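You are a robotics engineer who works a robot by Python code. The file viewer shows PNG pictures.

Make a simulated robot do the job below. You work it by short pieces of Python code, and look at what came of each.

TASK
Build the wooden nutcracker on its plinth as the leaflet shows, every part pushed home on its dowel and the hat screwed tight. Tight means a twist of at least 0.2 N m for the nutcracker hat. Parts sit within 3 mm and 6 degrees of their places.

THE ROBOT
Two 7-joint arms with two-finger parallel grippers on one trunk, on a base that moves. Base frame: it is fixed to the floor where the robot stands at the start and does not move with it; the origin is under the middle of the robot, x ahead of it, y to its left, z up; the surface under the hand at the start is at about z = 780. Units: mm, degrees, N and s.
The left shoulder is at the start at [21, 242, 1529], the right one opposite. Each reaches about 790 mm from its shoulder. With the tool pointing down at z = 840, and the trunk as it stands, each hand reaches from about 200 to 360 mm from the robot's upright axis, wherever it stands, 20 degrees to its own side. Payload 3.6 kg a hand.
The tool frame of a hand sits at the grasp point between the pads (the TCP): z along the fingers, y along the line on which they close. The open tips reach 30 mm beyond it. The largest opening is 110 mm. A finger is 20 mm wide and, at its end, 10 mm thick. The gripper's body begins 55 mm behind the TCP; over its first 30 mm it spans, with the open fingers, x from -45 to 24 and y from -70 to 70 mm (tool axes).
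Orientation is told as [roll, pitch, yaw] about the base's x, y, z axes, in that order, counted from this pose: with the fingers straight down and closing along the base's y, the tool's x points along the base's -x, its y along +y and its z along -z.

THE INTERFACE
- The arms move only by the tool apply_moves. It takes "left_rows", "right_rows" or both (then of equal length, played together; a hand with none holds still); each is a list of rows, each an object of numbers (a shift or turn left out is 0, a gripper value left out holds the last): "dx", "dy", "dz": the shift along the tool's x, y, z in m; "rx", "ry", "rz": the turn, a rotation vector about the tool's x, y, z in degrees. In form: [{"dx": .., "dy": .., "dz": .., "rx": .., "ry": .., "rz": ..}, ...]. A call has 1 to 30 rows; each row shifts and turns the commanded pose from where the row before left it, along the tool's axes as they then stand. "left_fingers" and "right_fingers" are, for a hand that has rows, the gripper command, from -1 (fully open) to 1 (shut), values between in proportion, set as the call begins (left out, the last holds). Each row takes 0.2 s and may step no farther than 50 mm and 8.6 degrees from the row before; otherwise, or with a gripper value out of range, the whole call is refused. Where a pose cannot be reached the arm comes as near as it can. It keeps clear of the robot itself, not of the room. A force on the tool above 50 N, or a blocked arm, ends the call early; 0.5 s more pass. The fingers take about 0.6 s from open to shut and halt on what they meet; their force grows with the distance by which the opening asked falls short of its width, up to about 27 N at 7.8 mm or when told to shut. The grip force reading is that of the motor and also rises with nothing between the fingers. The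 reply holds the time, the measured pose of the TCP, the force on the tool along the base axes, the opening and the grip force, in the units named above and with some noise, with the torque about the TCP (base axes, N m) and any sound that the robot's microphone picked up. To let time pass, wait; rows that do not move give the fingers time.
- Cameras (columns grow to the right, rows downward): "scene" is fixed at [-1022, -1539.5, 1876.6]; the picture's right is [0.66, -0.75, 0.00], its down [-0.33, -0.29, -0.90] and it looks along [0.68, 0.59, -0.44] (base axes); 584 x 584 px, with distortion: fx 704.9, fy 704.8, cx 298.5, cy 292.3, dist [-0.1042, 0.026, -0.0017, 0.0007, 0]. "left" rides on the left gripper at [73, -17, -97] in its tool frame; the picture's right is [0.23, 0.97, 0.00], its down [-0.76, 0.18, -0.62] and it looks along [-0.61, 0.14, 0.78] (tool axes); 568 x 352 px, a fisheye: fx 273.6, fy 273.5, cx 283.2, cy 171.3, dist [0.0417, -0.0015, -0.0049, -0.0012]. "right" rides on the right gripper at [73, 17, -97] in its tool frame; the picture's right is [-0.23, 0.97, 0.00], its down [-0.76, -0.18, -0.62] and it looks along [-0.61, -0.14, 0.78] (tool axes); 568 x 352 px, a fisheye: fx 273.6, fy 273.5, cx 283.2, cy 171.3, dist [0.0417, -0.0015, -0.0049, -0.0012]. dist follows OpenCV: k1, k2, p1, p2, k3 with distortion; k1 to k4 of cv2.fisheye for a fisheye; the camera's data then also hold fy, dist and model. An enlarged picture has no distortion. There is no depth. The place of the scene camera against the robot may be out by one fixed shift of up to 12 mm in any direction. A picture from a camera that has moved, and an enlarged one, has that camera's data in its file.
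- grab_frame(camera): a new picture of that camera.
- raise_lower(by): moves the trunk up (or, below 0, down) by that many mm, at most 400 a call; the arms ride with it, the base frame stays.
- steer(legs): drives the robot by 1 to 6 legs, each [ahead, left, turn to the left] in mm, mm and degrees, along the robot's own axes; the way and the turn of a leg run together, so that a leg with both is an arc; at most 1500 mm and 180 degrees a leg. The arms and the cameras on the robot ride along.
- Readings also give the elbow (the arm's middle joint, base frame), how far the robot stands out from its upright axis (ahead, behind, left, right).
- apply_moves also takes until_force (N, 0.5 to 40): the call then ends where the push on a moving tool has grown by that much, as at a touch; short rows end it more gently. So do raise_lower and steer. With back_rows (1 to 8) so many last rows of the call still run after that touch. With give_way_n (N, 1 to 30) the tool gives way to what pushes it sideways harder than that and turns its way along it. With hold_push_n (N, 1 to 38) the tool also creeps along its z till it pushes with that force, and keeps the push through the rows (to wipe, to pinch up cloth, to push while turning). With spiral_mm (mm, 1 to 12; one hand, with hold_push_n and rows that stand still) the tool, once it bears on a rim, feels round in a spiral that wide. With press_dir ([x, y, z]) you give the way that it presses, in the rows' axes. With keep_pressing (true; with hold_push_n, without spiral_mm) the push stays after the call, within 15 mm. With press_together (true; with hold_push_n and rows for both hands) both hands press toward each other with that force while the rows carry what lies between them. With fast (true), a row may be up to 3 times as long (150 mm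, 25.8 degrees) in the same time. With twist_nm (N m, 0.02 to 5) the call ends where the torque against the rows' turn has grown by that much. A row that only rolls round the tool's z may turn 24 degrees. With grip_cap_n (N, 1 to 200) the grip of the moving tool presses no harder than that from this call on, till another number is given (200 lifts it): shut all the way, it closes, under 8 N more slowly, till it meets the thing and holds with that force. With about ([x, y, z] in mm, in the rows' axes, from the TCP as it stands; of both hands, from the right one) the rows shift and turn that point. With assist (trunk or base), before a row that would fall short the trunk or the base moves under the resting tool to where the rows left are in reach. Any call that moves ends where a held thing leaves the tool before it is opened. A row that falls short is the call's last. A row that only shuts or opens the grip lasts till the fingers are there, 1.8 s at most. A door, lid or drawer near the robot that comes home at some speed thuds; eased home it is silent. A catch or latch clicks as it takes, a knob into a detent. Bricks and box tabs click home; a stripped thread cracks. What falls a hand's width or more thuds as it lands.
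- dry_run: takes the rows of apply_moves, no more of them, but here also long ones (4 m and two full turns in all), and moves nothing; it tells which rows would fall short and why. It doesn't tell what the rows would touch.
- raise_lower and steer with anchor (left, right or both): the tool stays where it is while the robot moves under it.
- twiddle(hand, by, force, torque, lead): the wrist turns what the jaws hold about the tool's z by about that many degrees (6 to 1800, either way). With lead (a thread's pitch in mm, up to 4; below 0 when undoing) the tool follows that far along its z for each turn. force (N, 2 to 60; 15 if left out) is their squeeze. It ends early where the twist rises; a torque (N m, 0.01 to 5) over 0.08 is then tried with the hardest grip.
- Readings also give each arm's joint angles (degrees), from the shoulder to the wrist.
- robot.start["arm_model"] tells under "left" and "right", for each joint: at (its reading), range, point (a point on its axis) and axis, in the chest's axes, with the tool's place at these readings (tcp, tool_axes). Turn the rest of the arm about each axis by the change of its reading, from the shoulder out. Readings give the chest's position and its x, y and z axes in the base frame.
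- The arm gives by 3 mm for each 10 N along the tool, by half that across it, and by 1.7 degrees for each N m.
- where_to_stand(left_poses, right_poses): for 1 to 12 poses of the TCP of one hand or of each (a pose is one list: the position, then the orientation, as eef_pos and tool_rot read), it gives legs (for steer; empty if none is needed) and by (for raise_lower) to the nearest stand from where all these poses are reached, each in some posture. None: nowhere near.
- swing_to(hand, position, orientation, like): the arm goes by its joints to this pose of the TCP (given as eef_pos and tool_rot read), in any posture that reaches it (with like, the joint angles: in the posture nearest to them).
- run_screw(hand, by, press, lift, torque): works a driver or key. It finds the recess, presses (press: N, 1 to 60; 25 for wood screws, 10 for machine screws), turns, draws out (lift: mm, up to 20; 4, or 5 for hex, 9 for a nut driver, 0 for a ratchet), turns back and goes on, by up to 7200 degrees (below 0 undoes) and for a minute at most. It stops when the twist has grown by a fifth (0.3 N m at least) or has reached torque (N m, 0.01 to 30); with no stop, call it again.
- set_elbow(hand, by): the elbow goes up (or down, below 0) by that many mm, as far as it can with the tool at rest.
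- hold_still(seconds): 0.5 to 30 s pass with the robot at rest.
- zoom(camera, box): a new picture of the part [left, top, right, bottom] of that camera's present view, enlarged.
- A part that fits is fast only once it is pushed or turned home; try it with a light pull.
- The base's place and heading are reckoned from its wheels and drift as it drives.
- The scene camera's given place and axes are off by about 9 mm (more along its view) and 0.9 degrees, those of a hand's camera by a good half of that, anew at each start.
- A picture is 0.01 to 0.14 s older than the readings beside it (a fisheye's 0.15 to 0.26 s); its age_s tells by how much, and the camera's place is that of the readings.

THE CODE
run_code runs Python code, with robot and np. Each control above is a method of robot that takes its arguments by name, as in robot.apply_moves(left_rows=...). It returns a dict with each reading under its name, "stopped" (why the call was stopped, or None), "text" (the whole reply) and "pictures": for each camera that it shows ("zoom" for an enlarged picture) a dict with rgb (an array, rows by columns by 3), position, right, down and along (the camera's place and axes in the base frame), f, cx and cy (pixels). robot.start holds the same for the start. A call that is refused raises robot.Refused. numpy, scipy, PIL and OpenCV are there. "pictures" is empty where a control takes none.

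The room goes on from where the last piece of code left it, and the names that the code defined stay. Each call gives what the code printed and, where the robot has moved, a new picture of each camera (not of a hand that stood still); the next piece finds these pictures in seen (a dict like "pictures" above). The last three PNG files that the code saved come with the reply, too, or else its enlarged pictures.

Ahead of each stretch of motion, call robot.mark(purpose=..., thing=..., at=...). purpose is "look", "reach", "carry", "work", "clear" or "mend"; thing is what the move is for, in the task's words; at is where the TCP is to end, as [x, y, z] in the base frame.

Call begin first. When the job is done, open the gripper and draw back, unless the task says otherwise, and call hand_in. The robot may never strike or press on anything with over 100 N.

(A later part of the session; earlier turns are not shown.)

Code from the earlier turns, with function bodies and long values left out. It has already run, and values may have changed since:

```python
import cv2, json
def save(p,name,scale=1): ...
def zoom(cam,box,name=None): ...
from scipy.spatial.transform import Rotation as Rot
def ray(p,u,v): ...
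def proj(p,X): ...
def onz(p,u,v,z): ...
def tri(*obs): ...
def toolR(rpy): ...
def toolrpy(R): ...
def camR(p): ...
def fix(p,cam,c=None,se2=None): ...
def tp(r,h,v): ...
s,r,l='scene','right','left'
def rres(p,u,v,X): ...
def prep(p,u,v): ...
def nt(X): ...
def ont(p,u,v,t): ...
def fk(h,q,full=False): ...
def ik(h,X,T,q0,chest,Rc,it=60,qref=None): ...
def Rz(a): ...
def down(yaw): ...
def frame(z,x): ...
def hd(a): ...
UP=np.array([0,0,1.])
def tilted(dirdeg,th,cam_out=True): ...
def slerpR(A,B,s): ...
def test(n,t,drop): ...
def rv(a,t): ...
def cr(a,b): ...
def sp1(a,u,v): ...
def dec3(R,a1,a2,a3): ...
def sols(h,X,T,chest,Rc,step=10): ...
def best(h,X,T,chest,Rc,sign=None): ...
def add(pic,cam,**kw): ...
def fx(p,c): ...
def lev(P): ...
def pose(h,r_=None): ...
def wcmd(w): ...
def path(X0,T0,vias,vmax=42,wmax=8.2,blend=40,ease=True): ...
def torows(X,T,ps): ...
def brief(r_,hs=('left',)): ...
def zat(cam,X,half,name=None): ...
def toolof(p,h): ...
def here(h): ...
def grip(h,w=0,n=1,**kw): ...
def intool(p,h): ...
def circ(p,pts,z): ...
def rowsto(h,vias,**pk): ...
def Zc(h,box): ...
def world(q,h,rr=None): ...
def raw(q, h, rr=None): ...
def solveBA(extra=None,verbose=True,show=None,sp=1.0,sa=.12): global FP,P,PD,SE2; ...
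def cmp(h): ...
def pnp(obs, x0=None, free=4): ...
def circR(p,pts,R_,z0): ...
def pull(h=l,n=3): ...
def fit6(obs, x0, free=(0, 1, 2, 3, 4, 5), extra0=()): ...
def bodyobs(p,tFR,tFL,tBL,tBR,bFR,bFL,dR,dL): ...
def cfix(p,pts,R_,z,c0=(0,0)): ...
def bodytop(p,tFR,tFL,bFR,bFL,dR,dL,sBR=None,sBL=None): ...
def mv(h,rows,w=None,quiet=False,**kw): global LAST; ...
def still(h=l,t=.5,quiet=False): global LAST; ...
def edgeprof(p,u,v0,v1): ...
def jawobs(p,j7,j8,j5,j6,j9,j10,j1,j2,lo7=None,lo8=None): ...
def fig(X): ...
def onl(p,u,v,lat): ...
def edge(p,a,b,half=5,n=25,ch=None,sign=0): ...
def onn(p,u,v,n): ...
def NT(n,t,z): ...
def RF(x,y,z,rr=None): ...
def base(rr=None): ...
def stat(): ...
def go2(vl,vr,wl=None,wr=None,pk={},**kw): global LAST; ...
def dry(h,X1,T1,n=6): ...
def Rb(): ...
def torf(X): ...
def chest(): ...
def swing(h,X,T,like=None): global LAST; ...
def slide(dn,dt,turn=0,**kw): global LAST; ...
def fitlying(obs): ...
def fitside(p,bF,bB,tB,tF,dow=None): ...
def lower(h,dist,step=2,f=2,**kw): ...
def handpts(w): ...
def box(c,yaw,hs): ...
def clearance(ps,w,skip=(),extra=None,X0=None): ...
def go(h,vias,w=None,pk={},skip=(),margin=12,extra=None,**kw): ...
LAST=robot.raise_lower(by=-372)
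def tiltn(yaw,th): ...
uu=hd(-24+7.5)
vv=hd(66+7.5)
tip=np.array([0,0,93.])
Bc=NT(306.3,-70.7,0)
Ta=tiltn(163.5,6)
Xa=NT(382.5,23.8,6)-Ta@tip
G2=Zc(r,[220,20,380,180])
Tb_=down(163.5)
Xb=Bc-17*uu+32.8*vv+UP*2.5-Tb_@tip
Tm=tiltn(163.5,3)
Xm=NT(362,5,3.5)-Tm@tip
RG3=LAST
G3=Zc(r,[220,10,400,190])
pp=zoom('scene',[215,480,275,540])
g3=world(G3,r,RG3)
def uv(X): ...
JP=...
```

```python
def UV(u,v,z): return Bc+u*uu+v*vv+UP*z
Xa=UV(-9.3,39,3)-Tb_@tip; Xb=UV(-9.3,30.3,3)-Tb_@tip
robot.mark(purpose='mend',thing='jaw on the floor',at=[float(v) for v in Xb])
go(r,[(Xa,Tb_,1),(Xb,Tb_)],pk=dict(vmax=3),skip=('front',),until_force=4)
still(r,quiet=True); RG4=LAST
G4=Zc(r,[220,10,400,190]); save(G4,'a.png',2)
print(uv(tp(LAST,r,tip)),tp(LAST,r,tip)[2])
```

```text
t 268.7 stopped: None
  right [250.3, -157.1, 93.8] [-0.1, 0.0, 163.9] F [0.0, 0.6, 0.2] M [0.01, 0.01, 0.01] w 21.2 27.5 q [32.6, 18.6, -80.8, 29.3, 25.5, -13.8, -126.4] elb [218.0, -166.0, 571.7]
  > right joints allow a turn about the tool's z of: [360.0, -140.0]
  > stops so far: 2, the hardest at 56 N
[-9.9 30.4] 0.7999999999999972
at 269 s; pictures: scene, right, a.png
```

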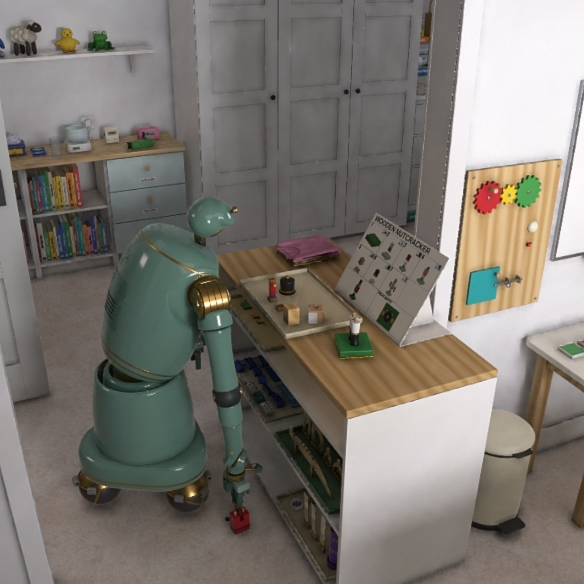

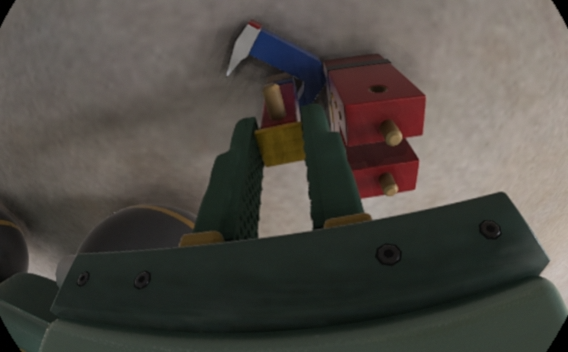

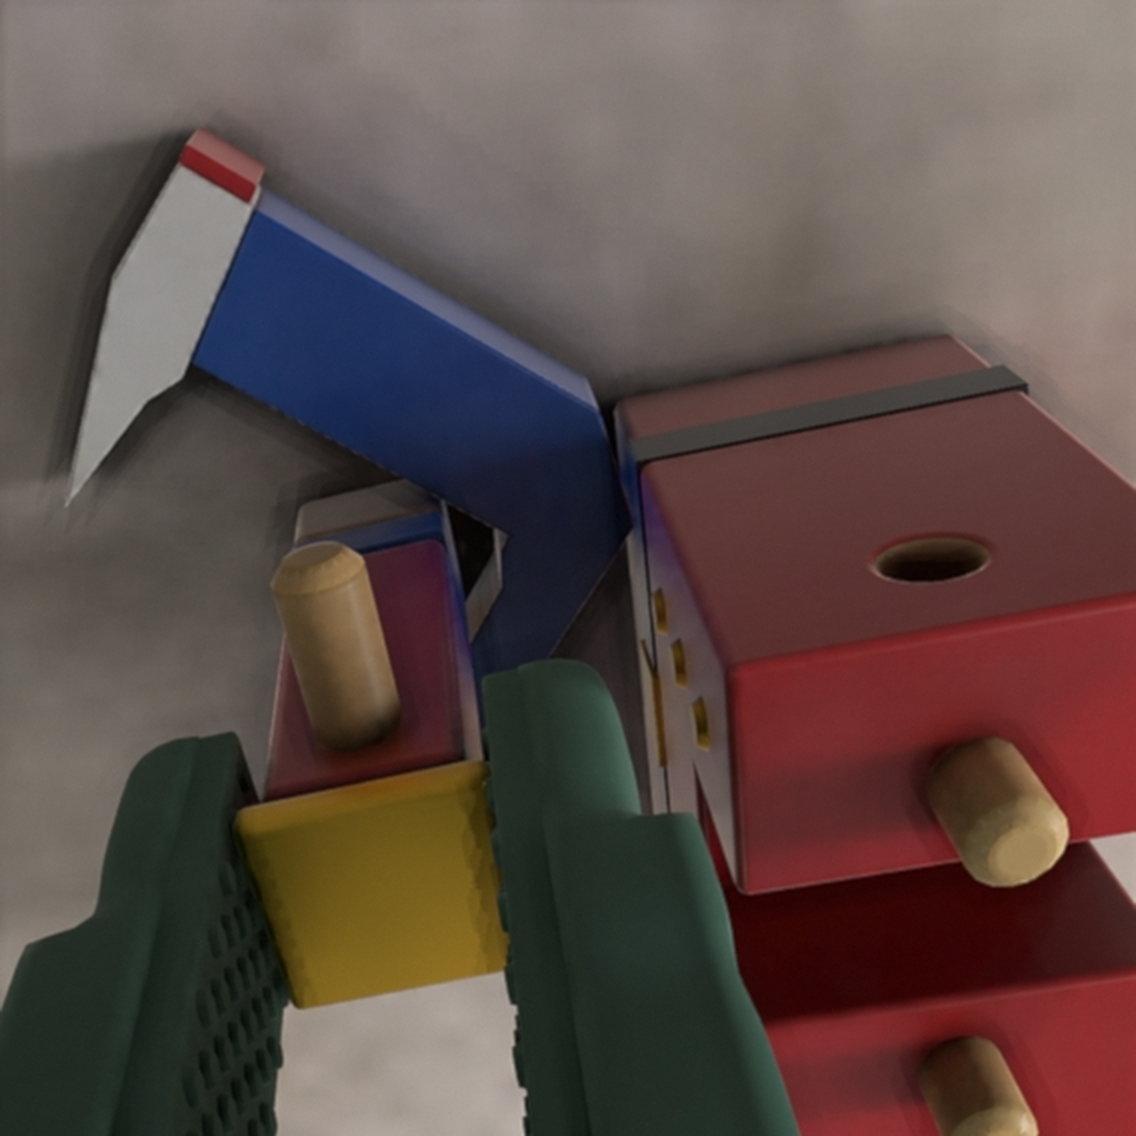

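```python
g4=world(G4,r,RG4)
JP={'beardtip':(66,507),'barTopF':(256,210),'barTopR':(599,407),'rear':(631,528),'barBotF':(192,363),'barBotR':(508,535),'inner':(501,592),'leverOut':(551,655)}
J4={k:uv(onz(g4,u/2,v/2,11.4)) for k,(u,v) in JP.items()}; print(J4)
B4={k:uv(onz(g4,u/2,v/2,z)) for k,(u,v,z) in dict(bf=(615,404,-2.6),bb=(950,335,-2.6),tf=(733,668,73.4),tf2=(744,891,73.4)).items()}; print(B4)
ang=lambda a,b: np.degrees(np.arctan2(*(b-a)[::-1]))
print(ang(J4['barTopR'],J4['barTopF']),ang(J4['rear'],J4['barTopR']),ang(B4['tf2'],B4['tf']),ang(B4['bb'],B4['bf']))
```

```text
{'beardtip': array([ 7.2, 64.5]), 'barTopF': array([31.8, 34.6]), 'barTopR': array([4.6, 2.5]), 'rear': array([-9.7,  0.7]), 'barBotF': array([19. , 45.5]), 'barBotR': array([-7.3, 14.9]), 'inner': array([-14. ,  16.9]), 'leverOut': array([-23.2,  12.3])}
{'bf': array([ 0.4, -0.4]), 'bb': array([ -0.6, -39.7]), 'tf': array([ 0.6, -0.7]), 'tf2': array([-20.8,   0.1])}
49.72365859916126 7.174324236482296 -2.140901366323099 88.54240664926724
at 269 s; pictures: none, as the robot has not moved
```

```python
X,T=pose(r)
robot.mark(purpose='mend',thing='toy arm (stood in the jaw as one half of a tongs)',at=[float(v) for v in X-[0,0,4]])
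lower(r,6,step=1,f=2)
still(r)
print(uv(tp(LAST,r,tip)),tp(LAST,r,tip)[2])
G5=Zc(r,[220,10,400,190]); save(G5,'a.png',1.5)
```

```text
t 270.5 stopped: stopped in row 4 (right hand): the force on the tool changed by as much as was asked; the commanded pose now lies on the row's line, as far along as the tool got
  right [249.8, -158.3, 93.1] [0.1, -0.1, 164.0] F [-0.5, 0.4, 4.0] M [0.0, 0.01, 0.01] w 21.2 27.1 q [33.1, 17.1, -82.3, 26.4, 27.4, -12.3, -127.7] elb [221.6, -161.3, 570.0]
  > right joints allow a turn about the tool's z of: [360.0, -140.0]
  > stops so far: 2, the hardest at 56 N
  > stopped in row 4 (right hand): the force on the tool changed by as much as was asked; the commanded pose now lies on the row's line, as far along as the tool got
t 271.0 stopped: None
  right [249.9, -158.3, 93.1] [0.1, -0.2, 163.9] F [-1.1, -0.2, 5.2] M [-0.02, 0.04, 0.01] w 21.2 26.9 q [33.1, 17.1, -82.3, 26.4, 27.4, -12.3, -127.7] elb [221.1, -162.4, 571.5]
  > stops so far: 2, the hardest at 56 N
[-10.2  29.1] 0.10070823402675444
at 271 s; pictures: scene, a.png
```

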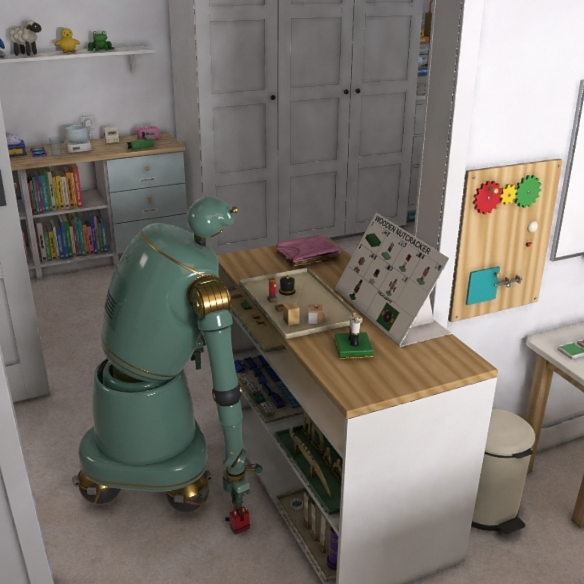

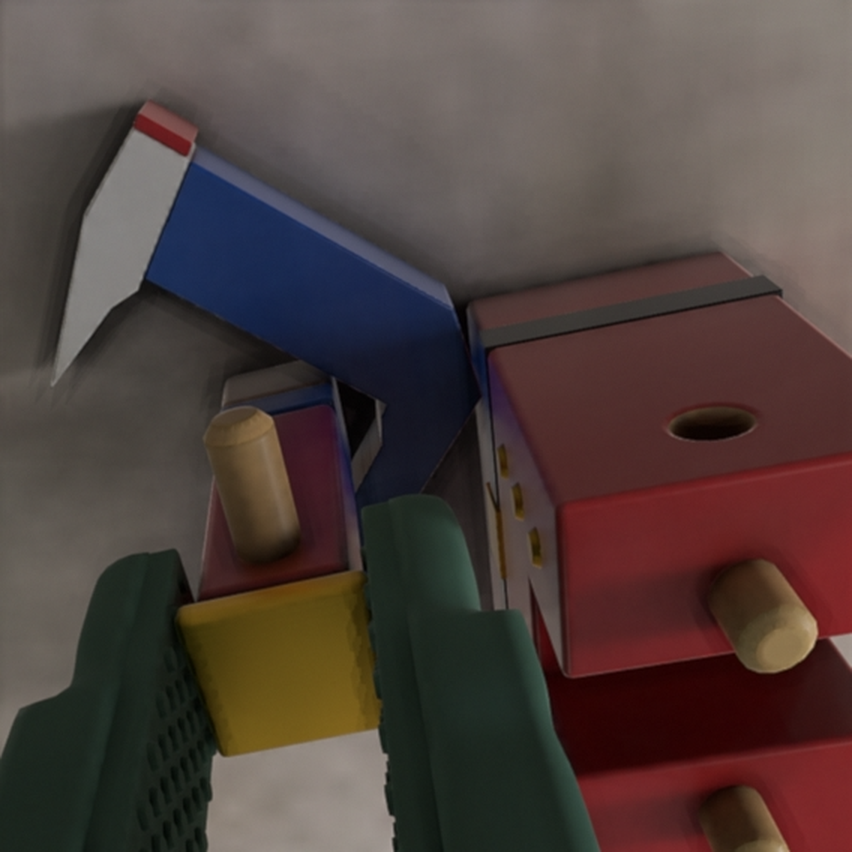

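```python
grip(r,29.5,3)
still(r,quiet=True); RG6=LAST
G6=Zc(r,[220,10,400,190]); save(G6,'a.png',1.5)
print(uv(tp(LAST,r,tip)),tp(LAST,r,tip)[2])
```

```text
t 272.4 stopped: None
  right [250.1, -158.2, 92.7] [0.0, -0.2, 163.9] F [0.5, 0.2, 0.2] M [0.0, 0.01, 0.01] w 29.7 0.0 q [33.3, 16.9, -82.6, 26.0, 27.8, -12.1, -127.9] elb [222.8, -160.1, 572.4]
  > right joints allow a turn about the tool's z of: [360.0, -140.0]
  > stops so far: 2, the hardest at 56 N
[-10.1  29.1] -0.29929176597323703
at 273 s; pictures: scene, right, a.png
```

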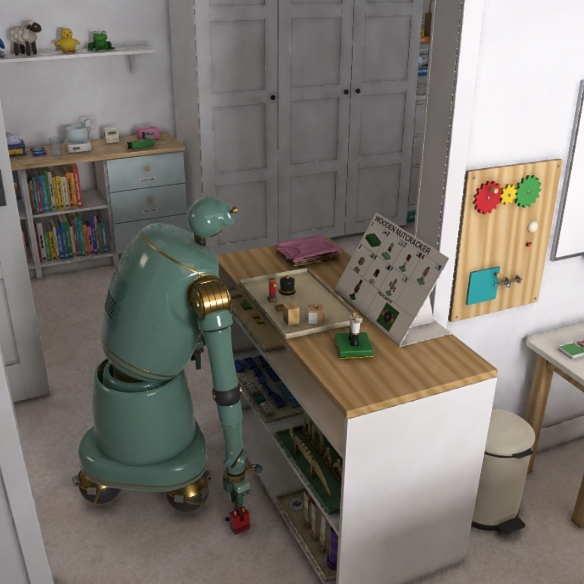

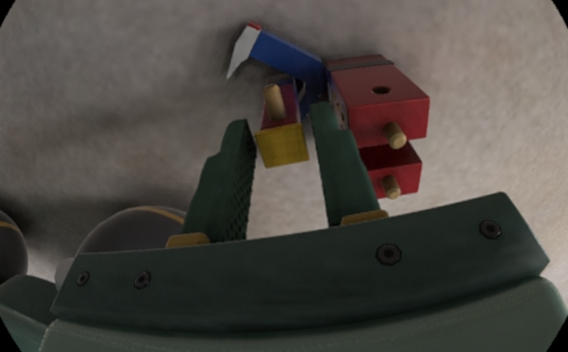

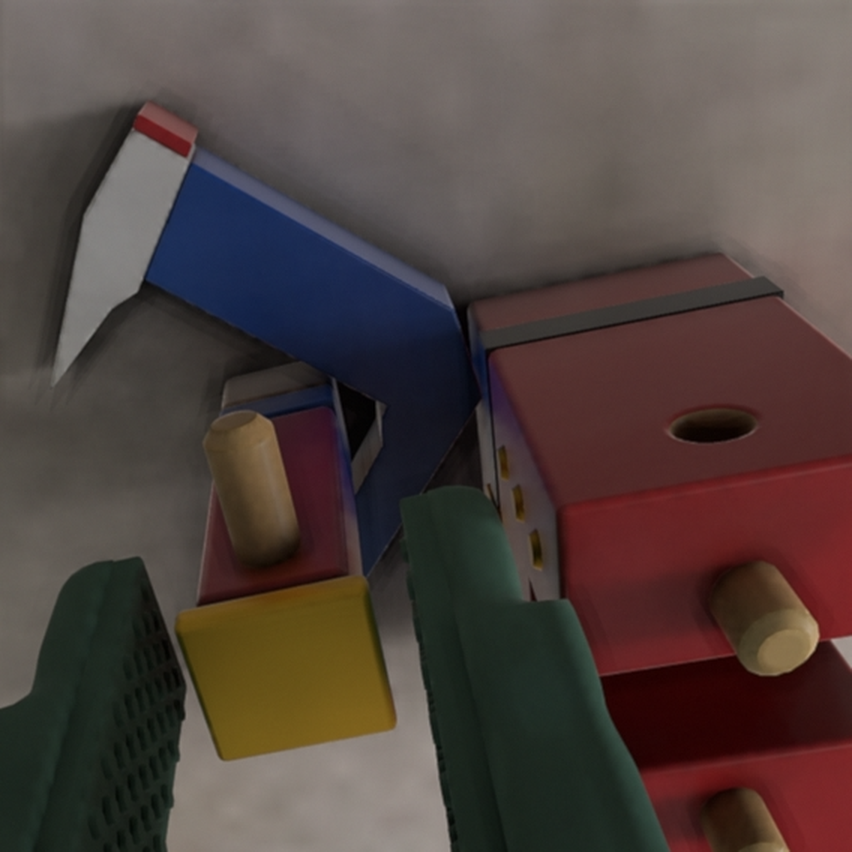

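```python
X,T=pose(r)
robot.mark(purpose='mend',thing='body and toy arm as a tongs round the jaw',at=[float(v) for v in X+[0,0,40]-38*vv])
go(r,[(X+[0,0,40],T)],pk=dict(vmax=14),skip=('front',))
grip(r,110,1,quiet=True)
d=nt(-40*vv); slide(d[0],d[1])
still(r,quiet=True); RG7=LAST
G7=Zc(r,[150,0,420,270]); save(G7,'a.png',2)
print(uv(pose(r)[0]),pose(r)[0][2],torf(pose(r)[0]))
```

```text
t 274.2 stopped: None
  right [248.5, -159.2, 133.7] [0.1, -0.2, 163.9] F [-0.6, 0.3, -0.1] M [0.01, -0.02, 0.01] w 29.7 0.1 q [27.4, 31.0, -73.1, 56.4, 19.5, -30.2, -116.8] elb [169.3, -217.9, 595.2]
  > right joints allow a turn about the tool's z of: [220.0, -130.0]
  > stops so far: 2, the hardest at 56 N
stopped None base [ 63.05 213.17  -1.8 ] tcp [365.5  514.33 329.2 ] elbow [115.44 597.29 650.2 ] F [-0.1, 1.0, -0.2] []
[-11.  -10.8] 134.4 [ 242.9 -288.1  134.4]
at 276 s; pictures: scene, right, left, a.png
```

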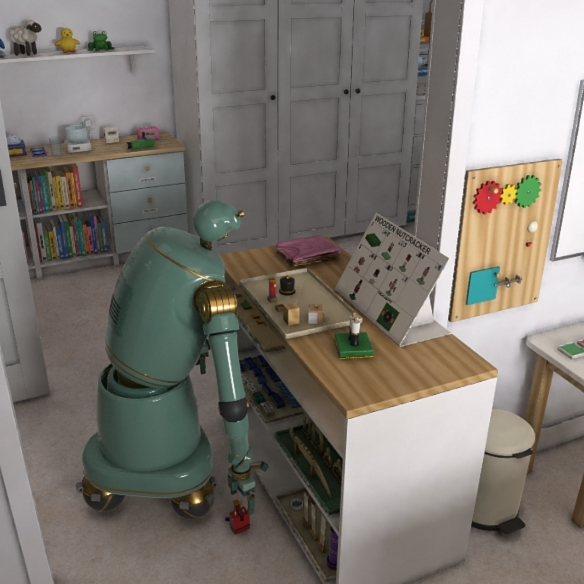

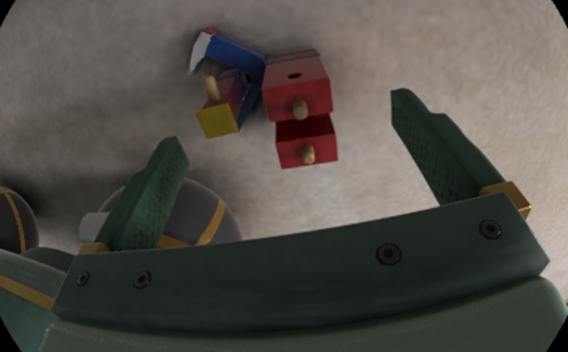

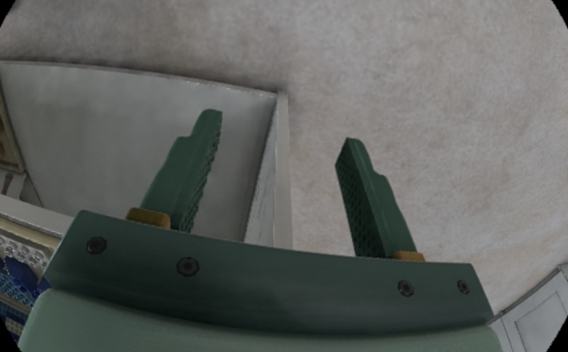

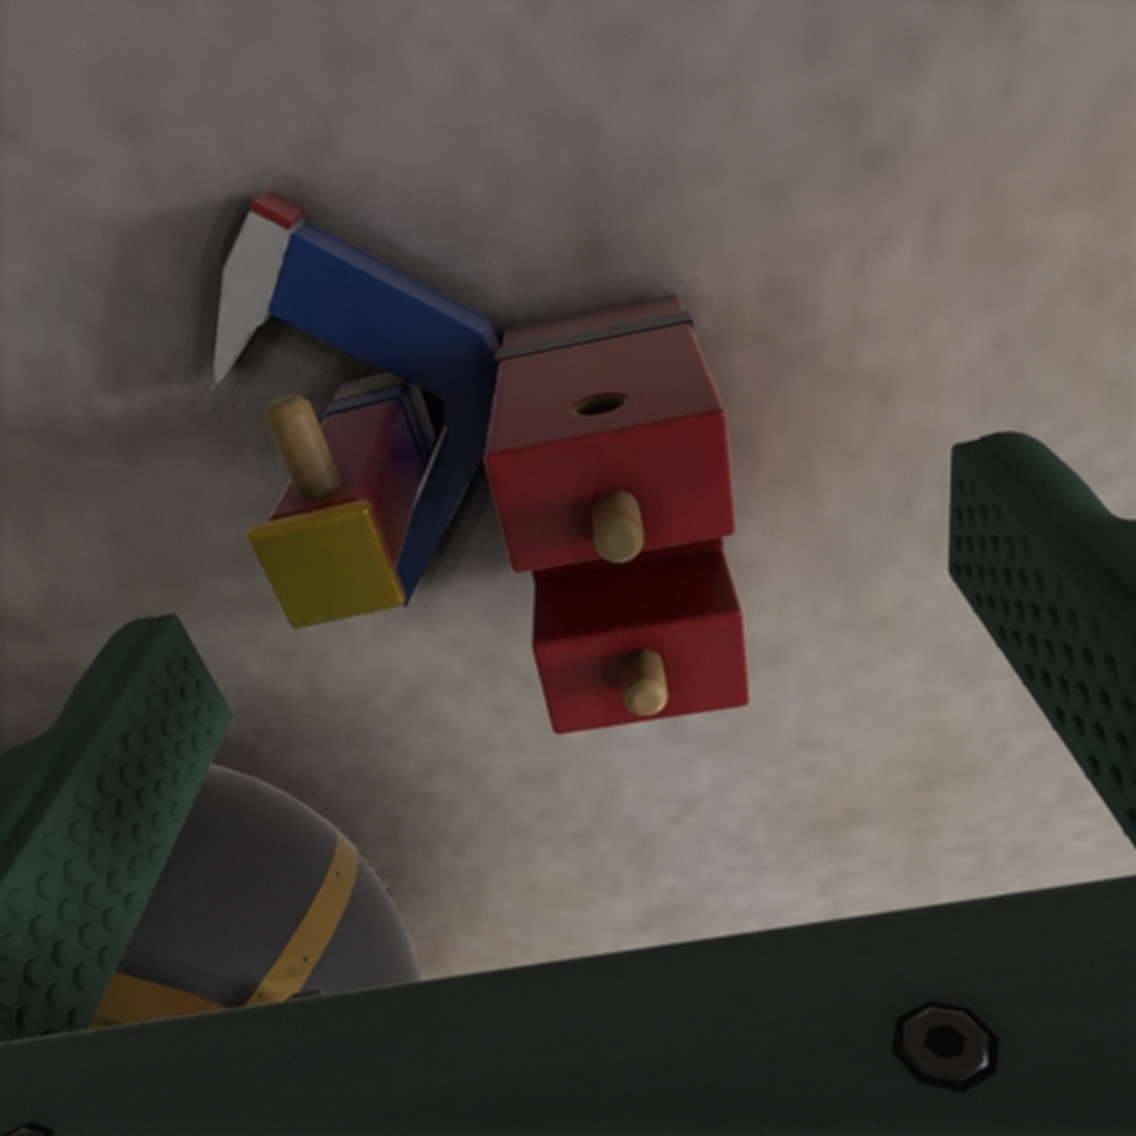

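```python
def tz(p,u,v,z):
    o,d=ray(p,u,v); return o+d*(z-o[2])/d[2]
zt=134.4
for k,(u,v,z) in dict(e1=(251,534,78),e2=(368,506,78),e3=(406,603,78),e4=(294,628,78),tf=(485,457,76),tb=(725,411,76),tf2=(515,570,76),tb2=(734,534,76),tf3=(555,733,76),tb3=(749,703,76),bb=(680,296,0)).items(): print(k,tz(G7,u/2,v/2,zt-z).round(1))
print(LAST['right_tool_rot'],LAST['right_grip_width'])
```

```text
e1 [  8.7 -51.2  56.4]
e2 [  8.9 -30.1  56.4]
e3 [-10.  -29.9  56.4]
e4 [-10.3 -51.5  56.4]
tf [11.8 -9.2 58.4]
tb [10.4 29.9 58.4]
tf2 [-9.1 -9.6 58.4]
tb2 [-11.   28.8  58.4]
tf3 [-46.  -11.1  58.4]
tb3 [-47.4  27.6  58.4]
bb [ 10.2  30.4 134.4]
[0.1, -0.2, 163.9] 110.0
at 276 s; pictures: none, as the robot has not moved
```

```python
X,T=pose(r); Xg=X+T@[0,-3,0]; Xg[2]=90.5; Tg=down(163.0)
robot.mark(purpose='mend',thing='body and toy arm as a tongs round the jaw',at=[float(v) for v in Xg])
go(r,[(Xg+[0,0,30],Tg,5),(Xg,Tg)],pk=dict(vmax=10),skip=('front',),until_force=3)
still(r,quiet=True); RG8=LAST
G8=Zc(r,[150,0,420,270]); save(G8,'a.png',1.5)
print(uv(pose(r)[0]),pose(r)[0][2],torf(pose(r)[0]))
```

```text
t 278.6 stopped: None
  right [239.5, -192.2, 90.3] [0.0, -0.1, 162.7] F [0.3, 0.2, -0.2] M [-0.02, 0.0, 0.02] w 110.0 0.0 q [33.7, 14.9, -84.9, 22.3, 30.7, -10.1, -128.7] elb [217.3, -190.9, 570.6]
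  > right joints allow a turn about the tool's z of: [360.0, -150.0]
  > stops so far: 2, the hardest at 56 N
[-10.3  -6.2] 90.3 [ 242.78 -283.71   90.3 ]
at 279 s; pictures: scene, right, a.png
```

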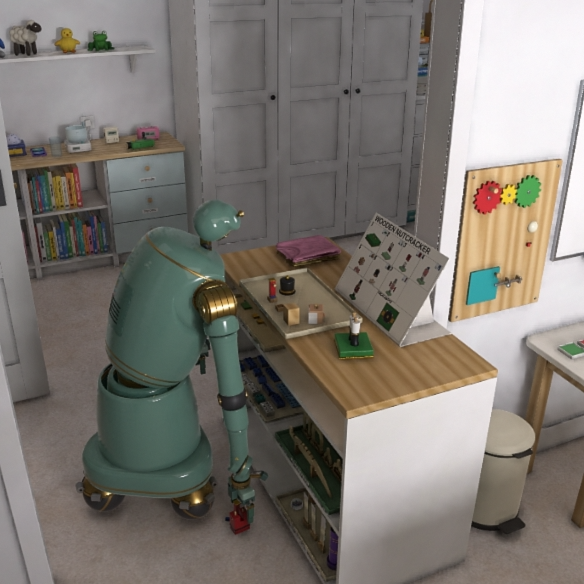

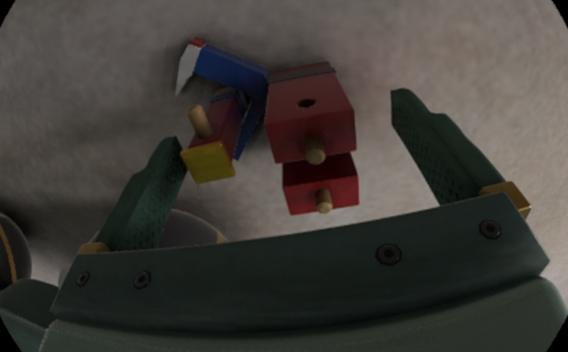

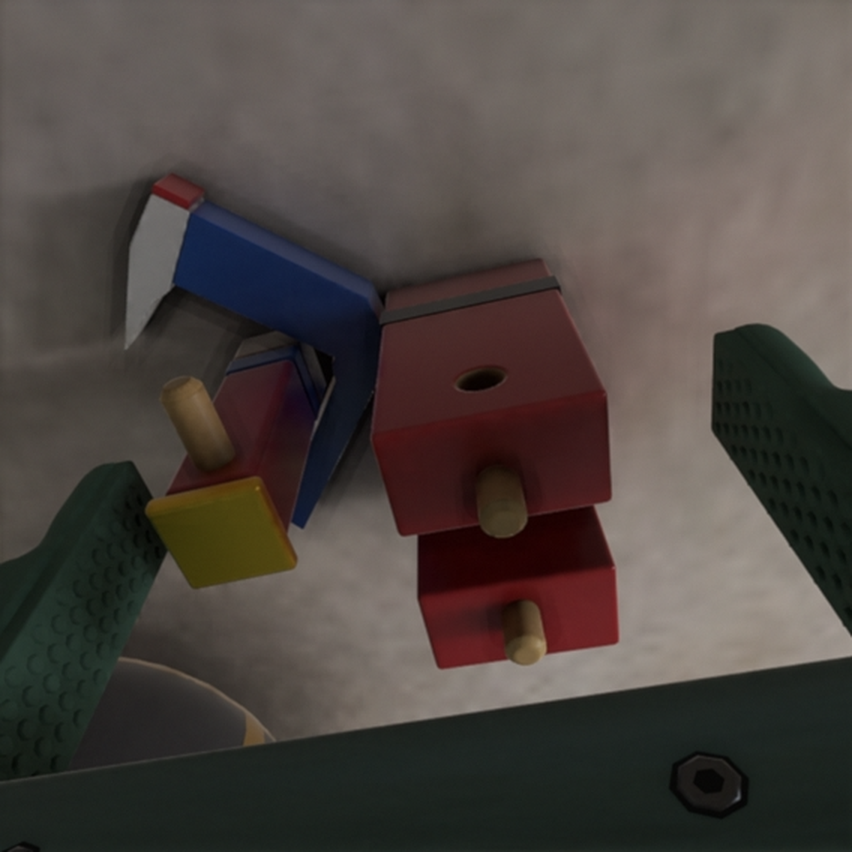

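```python
grip(r,0,1,grip_cap_n=5)
still(r); RG9=LAST
G9=Zc(r,[170,0,400,230]); save(G9,'a.png',2)
pp=zoom('scene',[215,485,270,540]); save(pp,'b.png',1.5)
```

```text
t 284.3 stopped: None
  right [239.5, -192.2, 90.6] [-0.1, 0.1, 162.8] F [-0.4, -0.5, 4.7] M [-0.01, -0.01, 0.03] w 65.0 7.0 q [33.5, 15.1, -84.1, 22.7, 29.2, -10.1, -128.0] elb [218.2, -190.1, 570.5]
  > right joints allow a turn about the tool's z of: [360.0, -150.0]
  > stops so far: 2, the hardest at 56 N
t 284.8 stopped: None
  right [239.5, -192.1, 90.6] [-0.1, 0.1, 162.8] F [-0.6, -0.4, 4.6] M [0.02, 0.0, 0.0] w 65.0 6.9 q [33.5, 15.1, -84.1, 22.7, 29.2, -10.1, -128.0] elb [218.2, -190.1, 570.5]
  > stops so far: 2, the hardest at 56 N
at 286 s; pictures: scene, right, a.png, b.png
```

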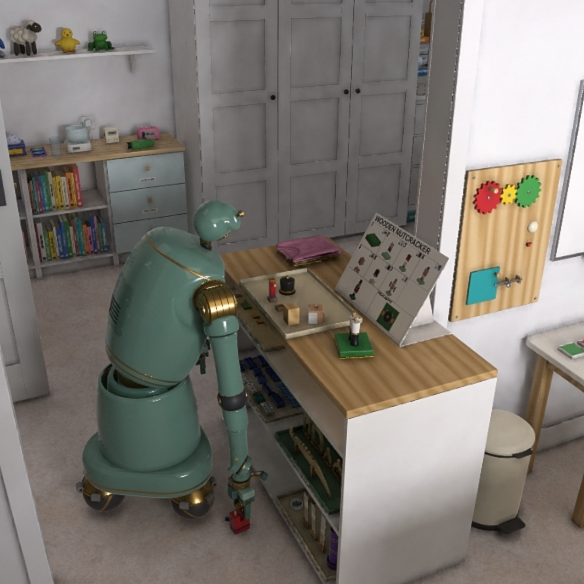

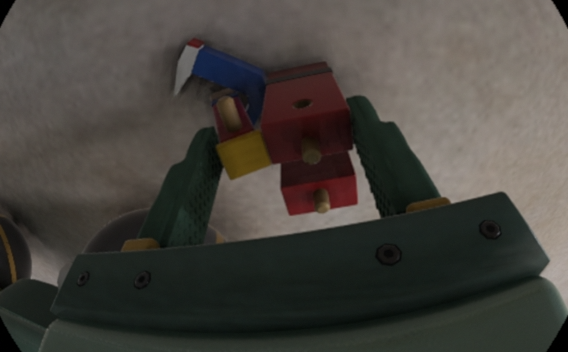

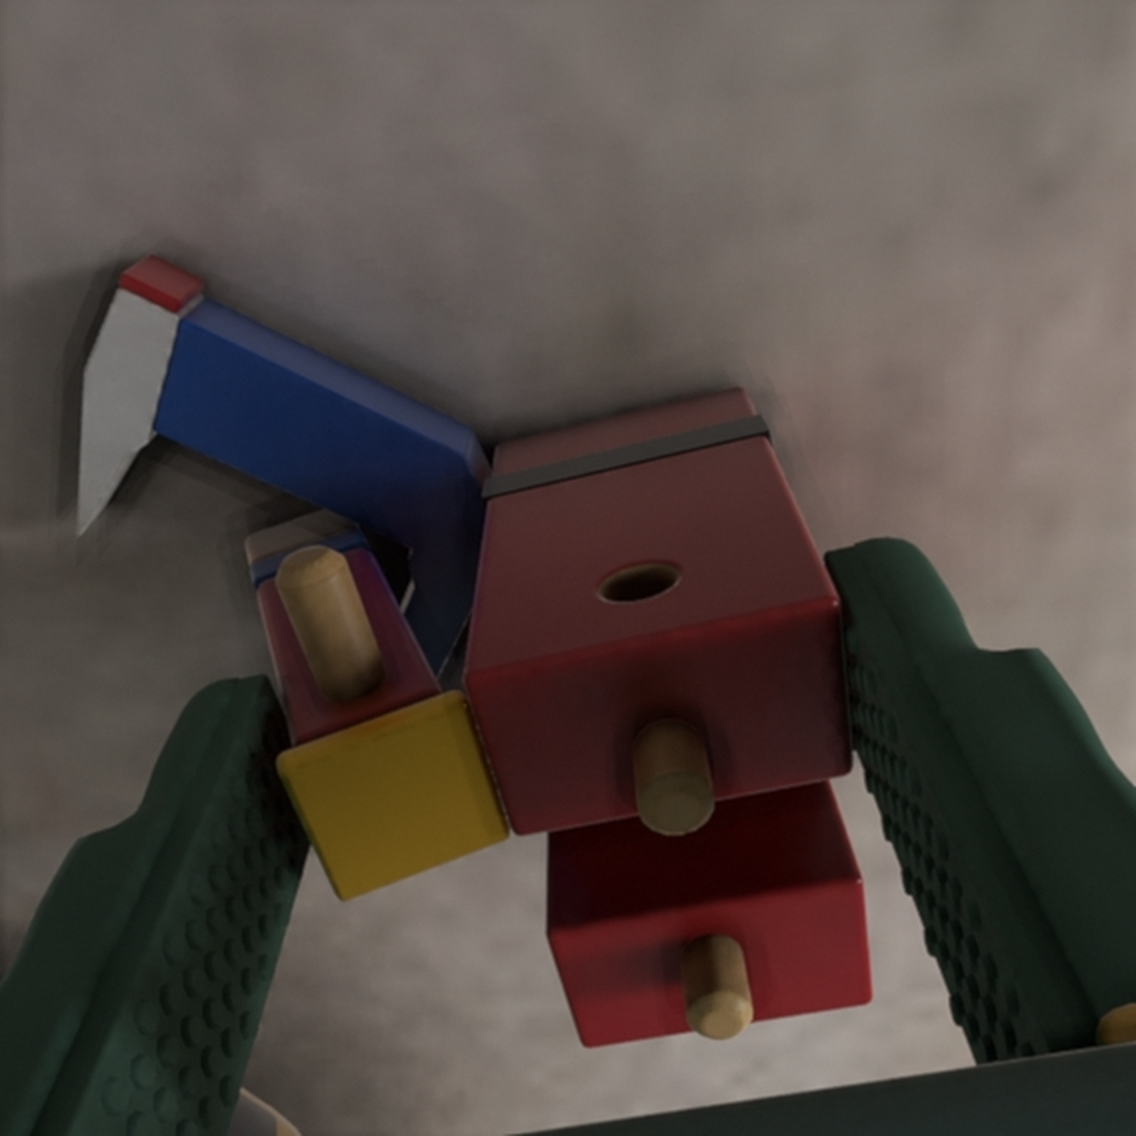

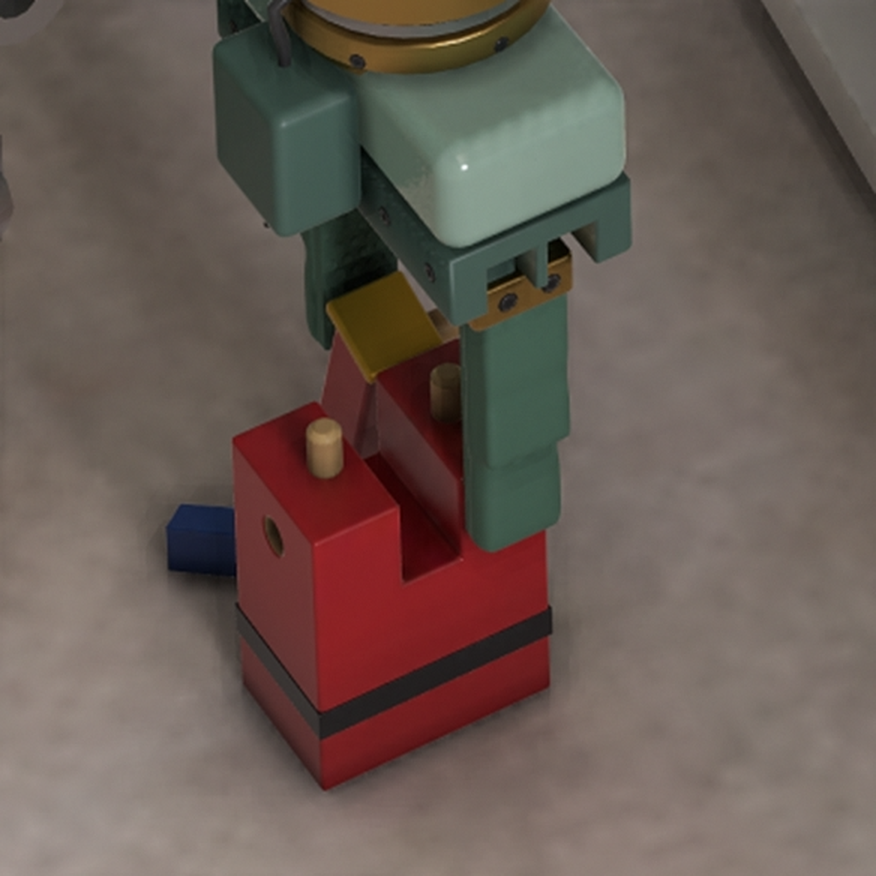

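```python
grip(r,0,1,grip_cap_n=18)
X,T=pose(r)
robot.mark(purpose='mend',thing='jaw, body and toy arm',at=[float(v) for v in X+[0,0,14]])
go(r,[(X+[0,0,14],T)],pk=dict(vmax=5),skip=('front',))
still(r,t=1); RG10=LAST
G10=Zc(r,[170,0,400,230]); save(G10,'a.png',2)
pp=zoom('scene',[215,485,270,540]); save(pp,'b.png',1.5)
```

```text
t 288.3 stopped: None
  right [239.5, -192.3, 90.5] [0.0, 0.1, 162.7] F [-0.9, -0.1, 5.5] M [-0.01, 0.01, -0.01] w 65.2 15.9 q [33.6, 15.0, -84.6, 22.4, 30.0, -9.9, -128.4] elb [218.2, -190.1, 570.5]
  > right joints allow a turn about the tool's z of: [360.0, -150.0]
  > stops so far: 2, the hardest at 56 N
t 290.2 stopped: None
  right [239.9, -193.7, 104.9] [-0.1, 0.0, 162.8] F [0.2, -0.2, -0.5] M [-0.01, 0.01, 0.01] w 62.9 15.4 q [30.6, 22.5, -76.6, 38.7, 21.0, -19.9, -121.1] elb [189.7, -223.4, 575.2]
  > right joints allow a turn about the tool's z of: [360.0, -140.0]
  > stops so far: 2, the hardest at 56 N
t 291.2 stopped: None
  right [239.7, -193.7, 104.9] [0.0, 0.0, 162.7] F [1.5, 0.7, -1.7] M [0.01, 0.0, 0.02] w 63.0 15.7 q [30.6, 22.5, -76.6, 38.7, 21.0, -19.9, -121.1] elb [189.7, -223.4, 575.2]
  > stops so far: 2, the hardest at 56 N
at 292 s; pictures: scene, right, a.png, b.png
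```

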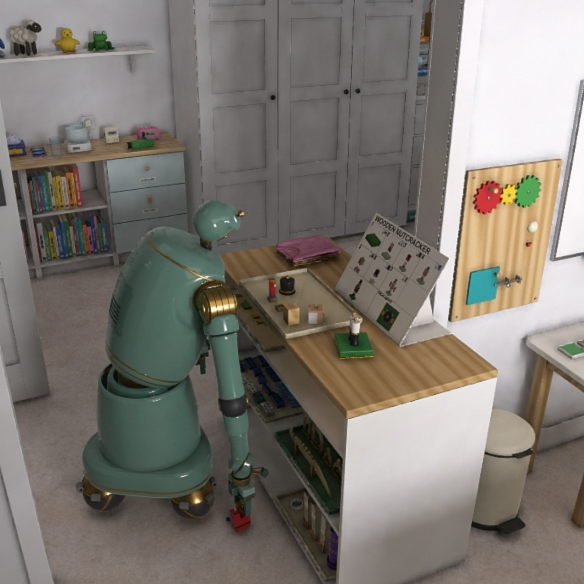

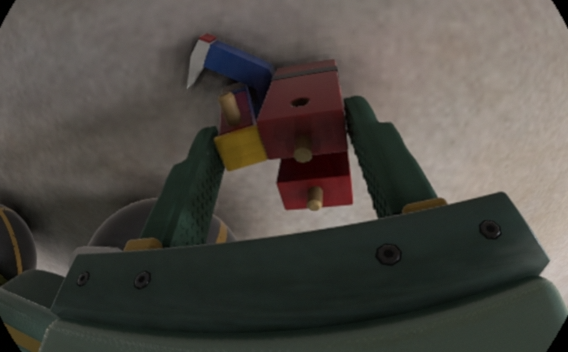

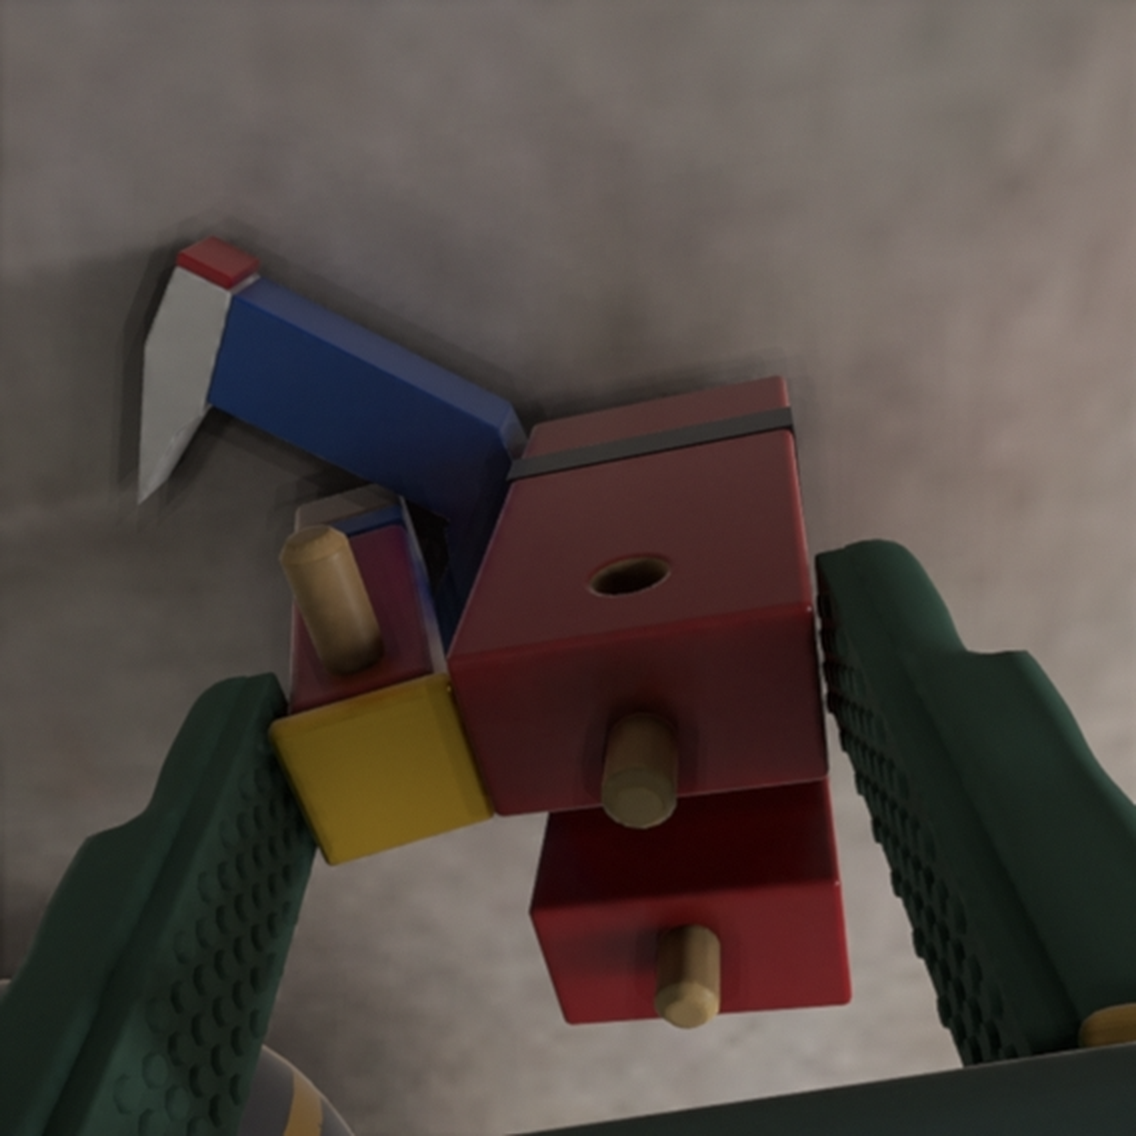

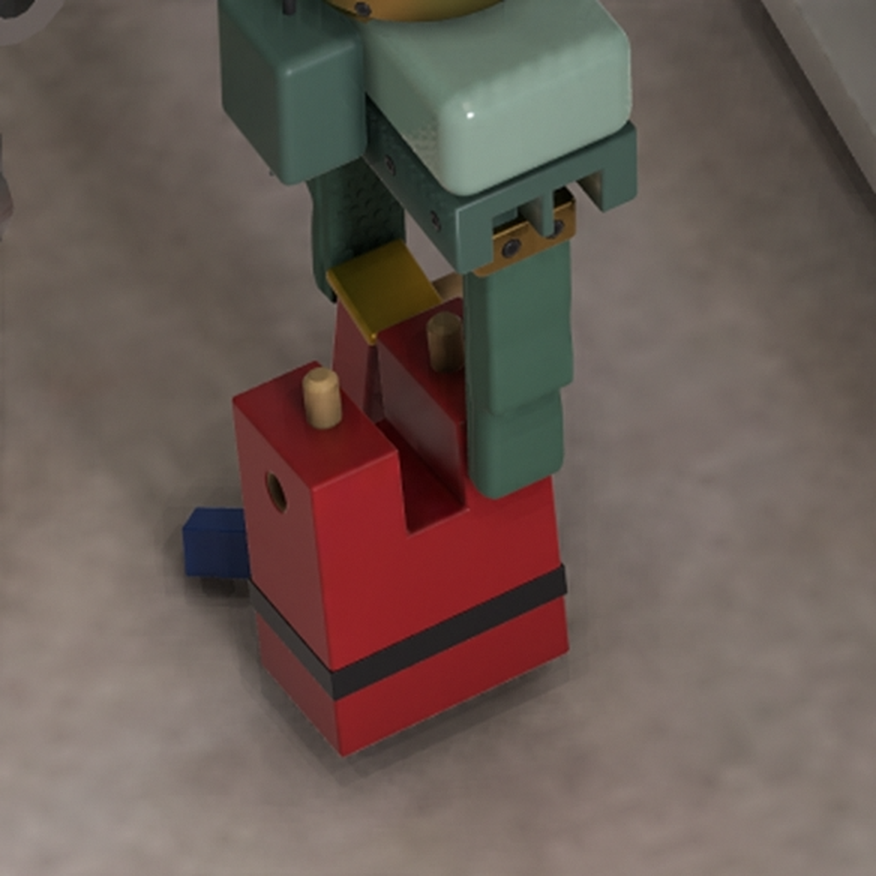

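```python
still(r,t=3); RG11=LAST
G11=Zc(r,[170,0,400,230]); save(G11,'a.png',2)
def flow(a,b,pts,win=21):
    A=cv2.cvtColor(a['rgb'],cv2.COLOR_RGB2GRAY);B=cv2.cvtColor(b['rgb'],cv2.COLOR_RGB2GRAY)
    p0=np.array(pts,np.float32).reshape(-1,1,2); p1,st,er=cv2.calcOpticalFlowPyrLK(A,B,p0,None,winSize=(win,win),maxLevel=2)
    return (p1-p0)[:,0].round(2)
TP_=np.array([(180,262),(232,290),(210,402),(780,378),(792,412),(630,575),(808,607),(272,728),(330,862),(310,545),(688,1000),(570,1022),(820,556),(275,677)])/2
print(flow(G10,G11,TP_))
```

```text
t 297.1 stopped: None
  right [239.7, -193.7, 104.9] [0.0, 0.0, 162.7] F [0.1, 0.7, 0.0] M [-0.01, -0.05, -0.05] w 63.1 15.4 q [30.6, 22.5, -76.6, 38.7, 21.0, -19.9, -121.1] elb [189.7, -223.4, 575.2]
  > stops so far: 2, the hardest at 56 N
[[-4.04  1.59]
 [-4.11  1.28]
 [-2.68  0.8 ]
 [-2.02 -0.98]
 [-1.75 -0.4 ]
 [-0.4   0.48]
 [-0.28 -0.08]
 [ 0.78 -0.21]
 [ 0.45 -0.11]
 [ 0.51 -0.2 ]
 [ 1.36  0.42]
 [ 0.09  0.67]
 [-0.31 -0.11]
 [ 0.06 -0.49]]
at 297 s; pictures: scene, a.png
```

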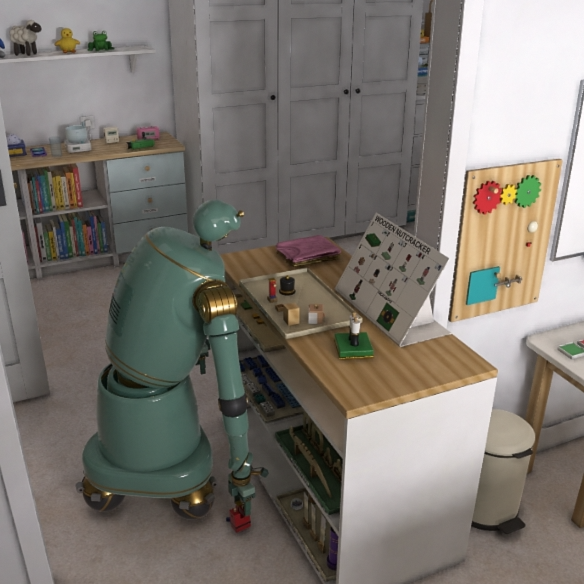

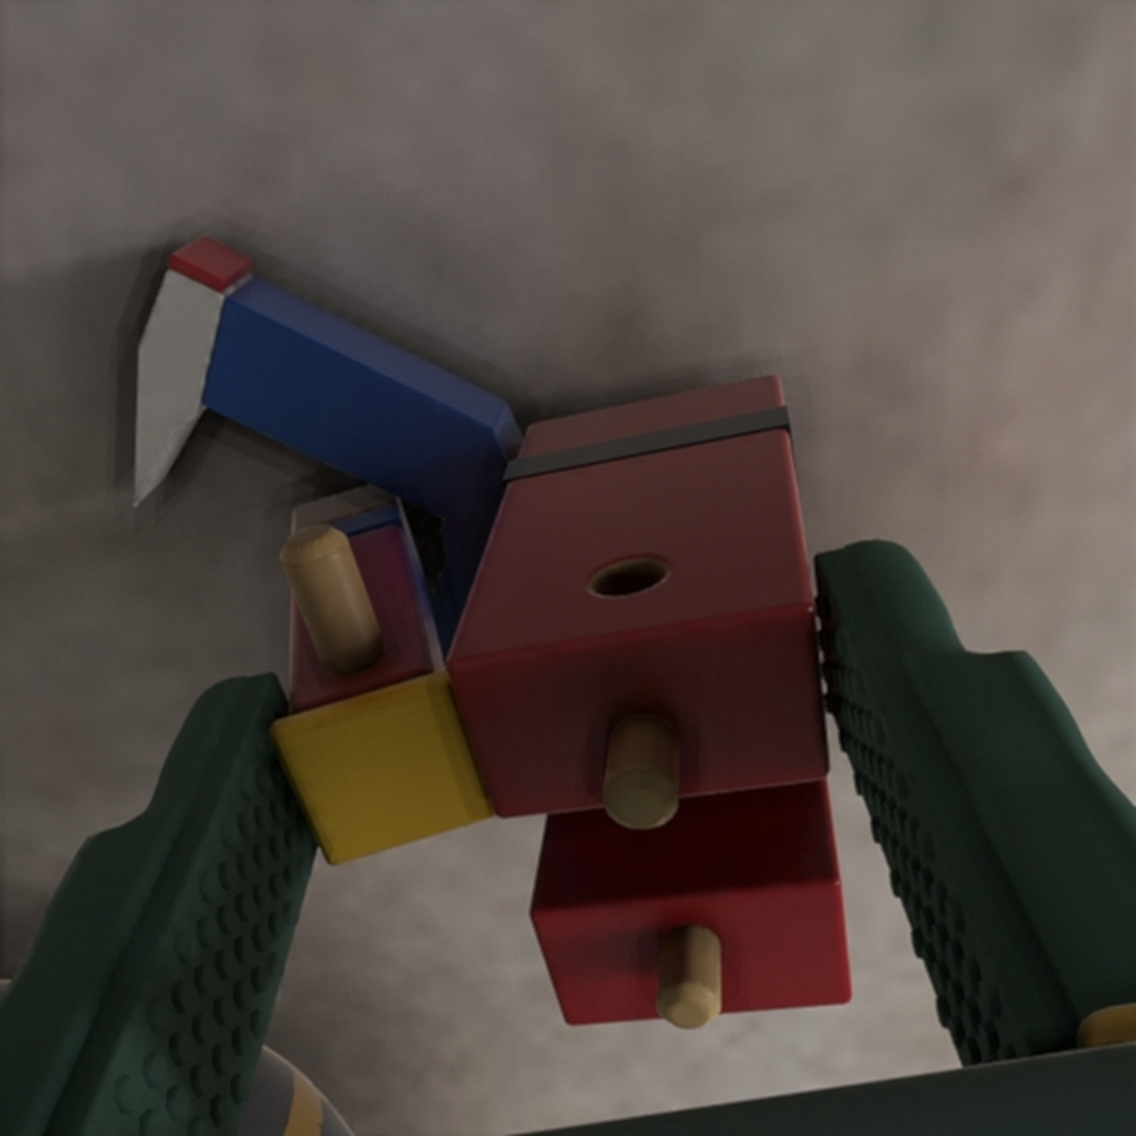

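```python
Wb,Db,Hb,Sb=29.65,19.75,76,7.65
def bobs(p,pts,sc=2): return [(p,u/sc,v/sc,Q) for (u,v),Q in pts]
x11=fit6(bobs(G11,[((447,660),(Wb,-Db,0)),((811,606),(Wb,Db,0)),((829,778),(Sb,Db,0)),((497,816),(Sb,-Db,0)),((530,910),(-Sb,-Db,0)),((839,882),(-Sb,Db,0)),((850,1001),(-Wb,Db,0)),((566,1024),(-Wb,-Db,0)),((780,375),(Wb,Db,Hb)),((527,423),(Wb,-Db,Hb))]),[-19,10,14,0,0,0])
Rbt=Rot.from_rotvec(np.radians(x11[3:6])).as_matrix(); print('bottom centre in tool',x11[:3]+Rbt@[0,0,Hb])
for k,(u,v) in dict(beardtip=(134,506),barTopF=(228,297),barBotF=(203,403),barTopR=(492,426)).items():
    o,d=ray(G11,u/2,v/2); o=Rbt.T@(o-x11[:3]); d=Rbt.T@d; print(k,(o+d*(62-o[2])/d[2]).round(1))
print(LAST['stands out'],base())
```

```text
pose [-19.19   9.96  19.35  -6.12   0.82   0.33] extra [] res [0.2 0.3 0.1 0.3 0.3 0.4 0.1 0.2 0.4 0.5]
bottom centre in tool [-18.12  18.06  94.91]
beardtip [ 33.5 -83.8  62. ]
barTopF [ 59.4 -55.4  62. ]
barBotF [ 46.4 -65.3  62. ]
barTopR [ 34.7 -22.7  62. ]
[371.0, 317.0, 450.0, 400.0] [ 63.13 212.99  -1.8 ]
at 297 s; pictures: none, as the robot has not moved
```

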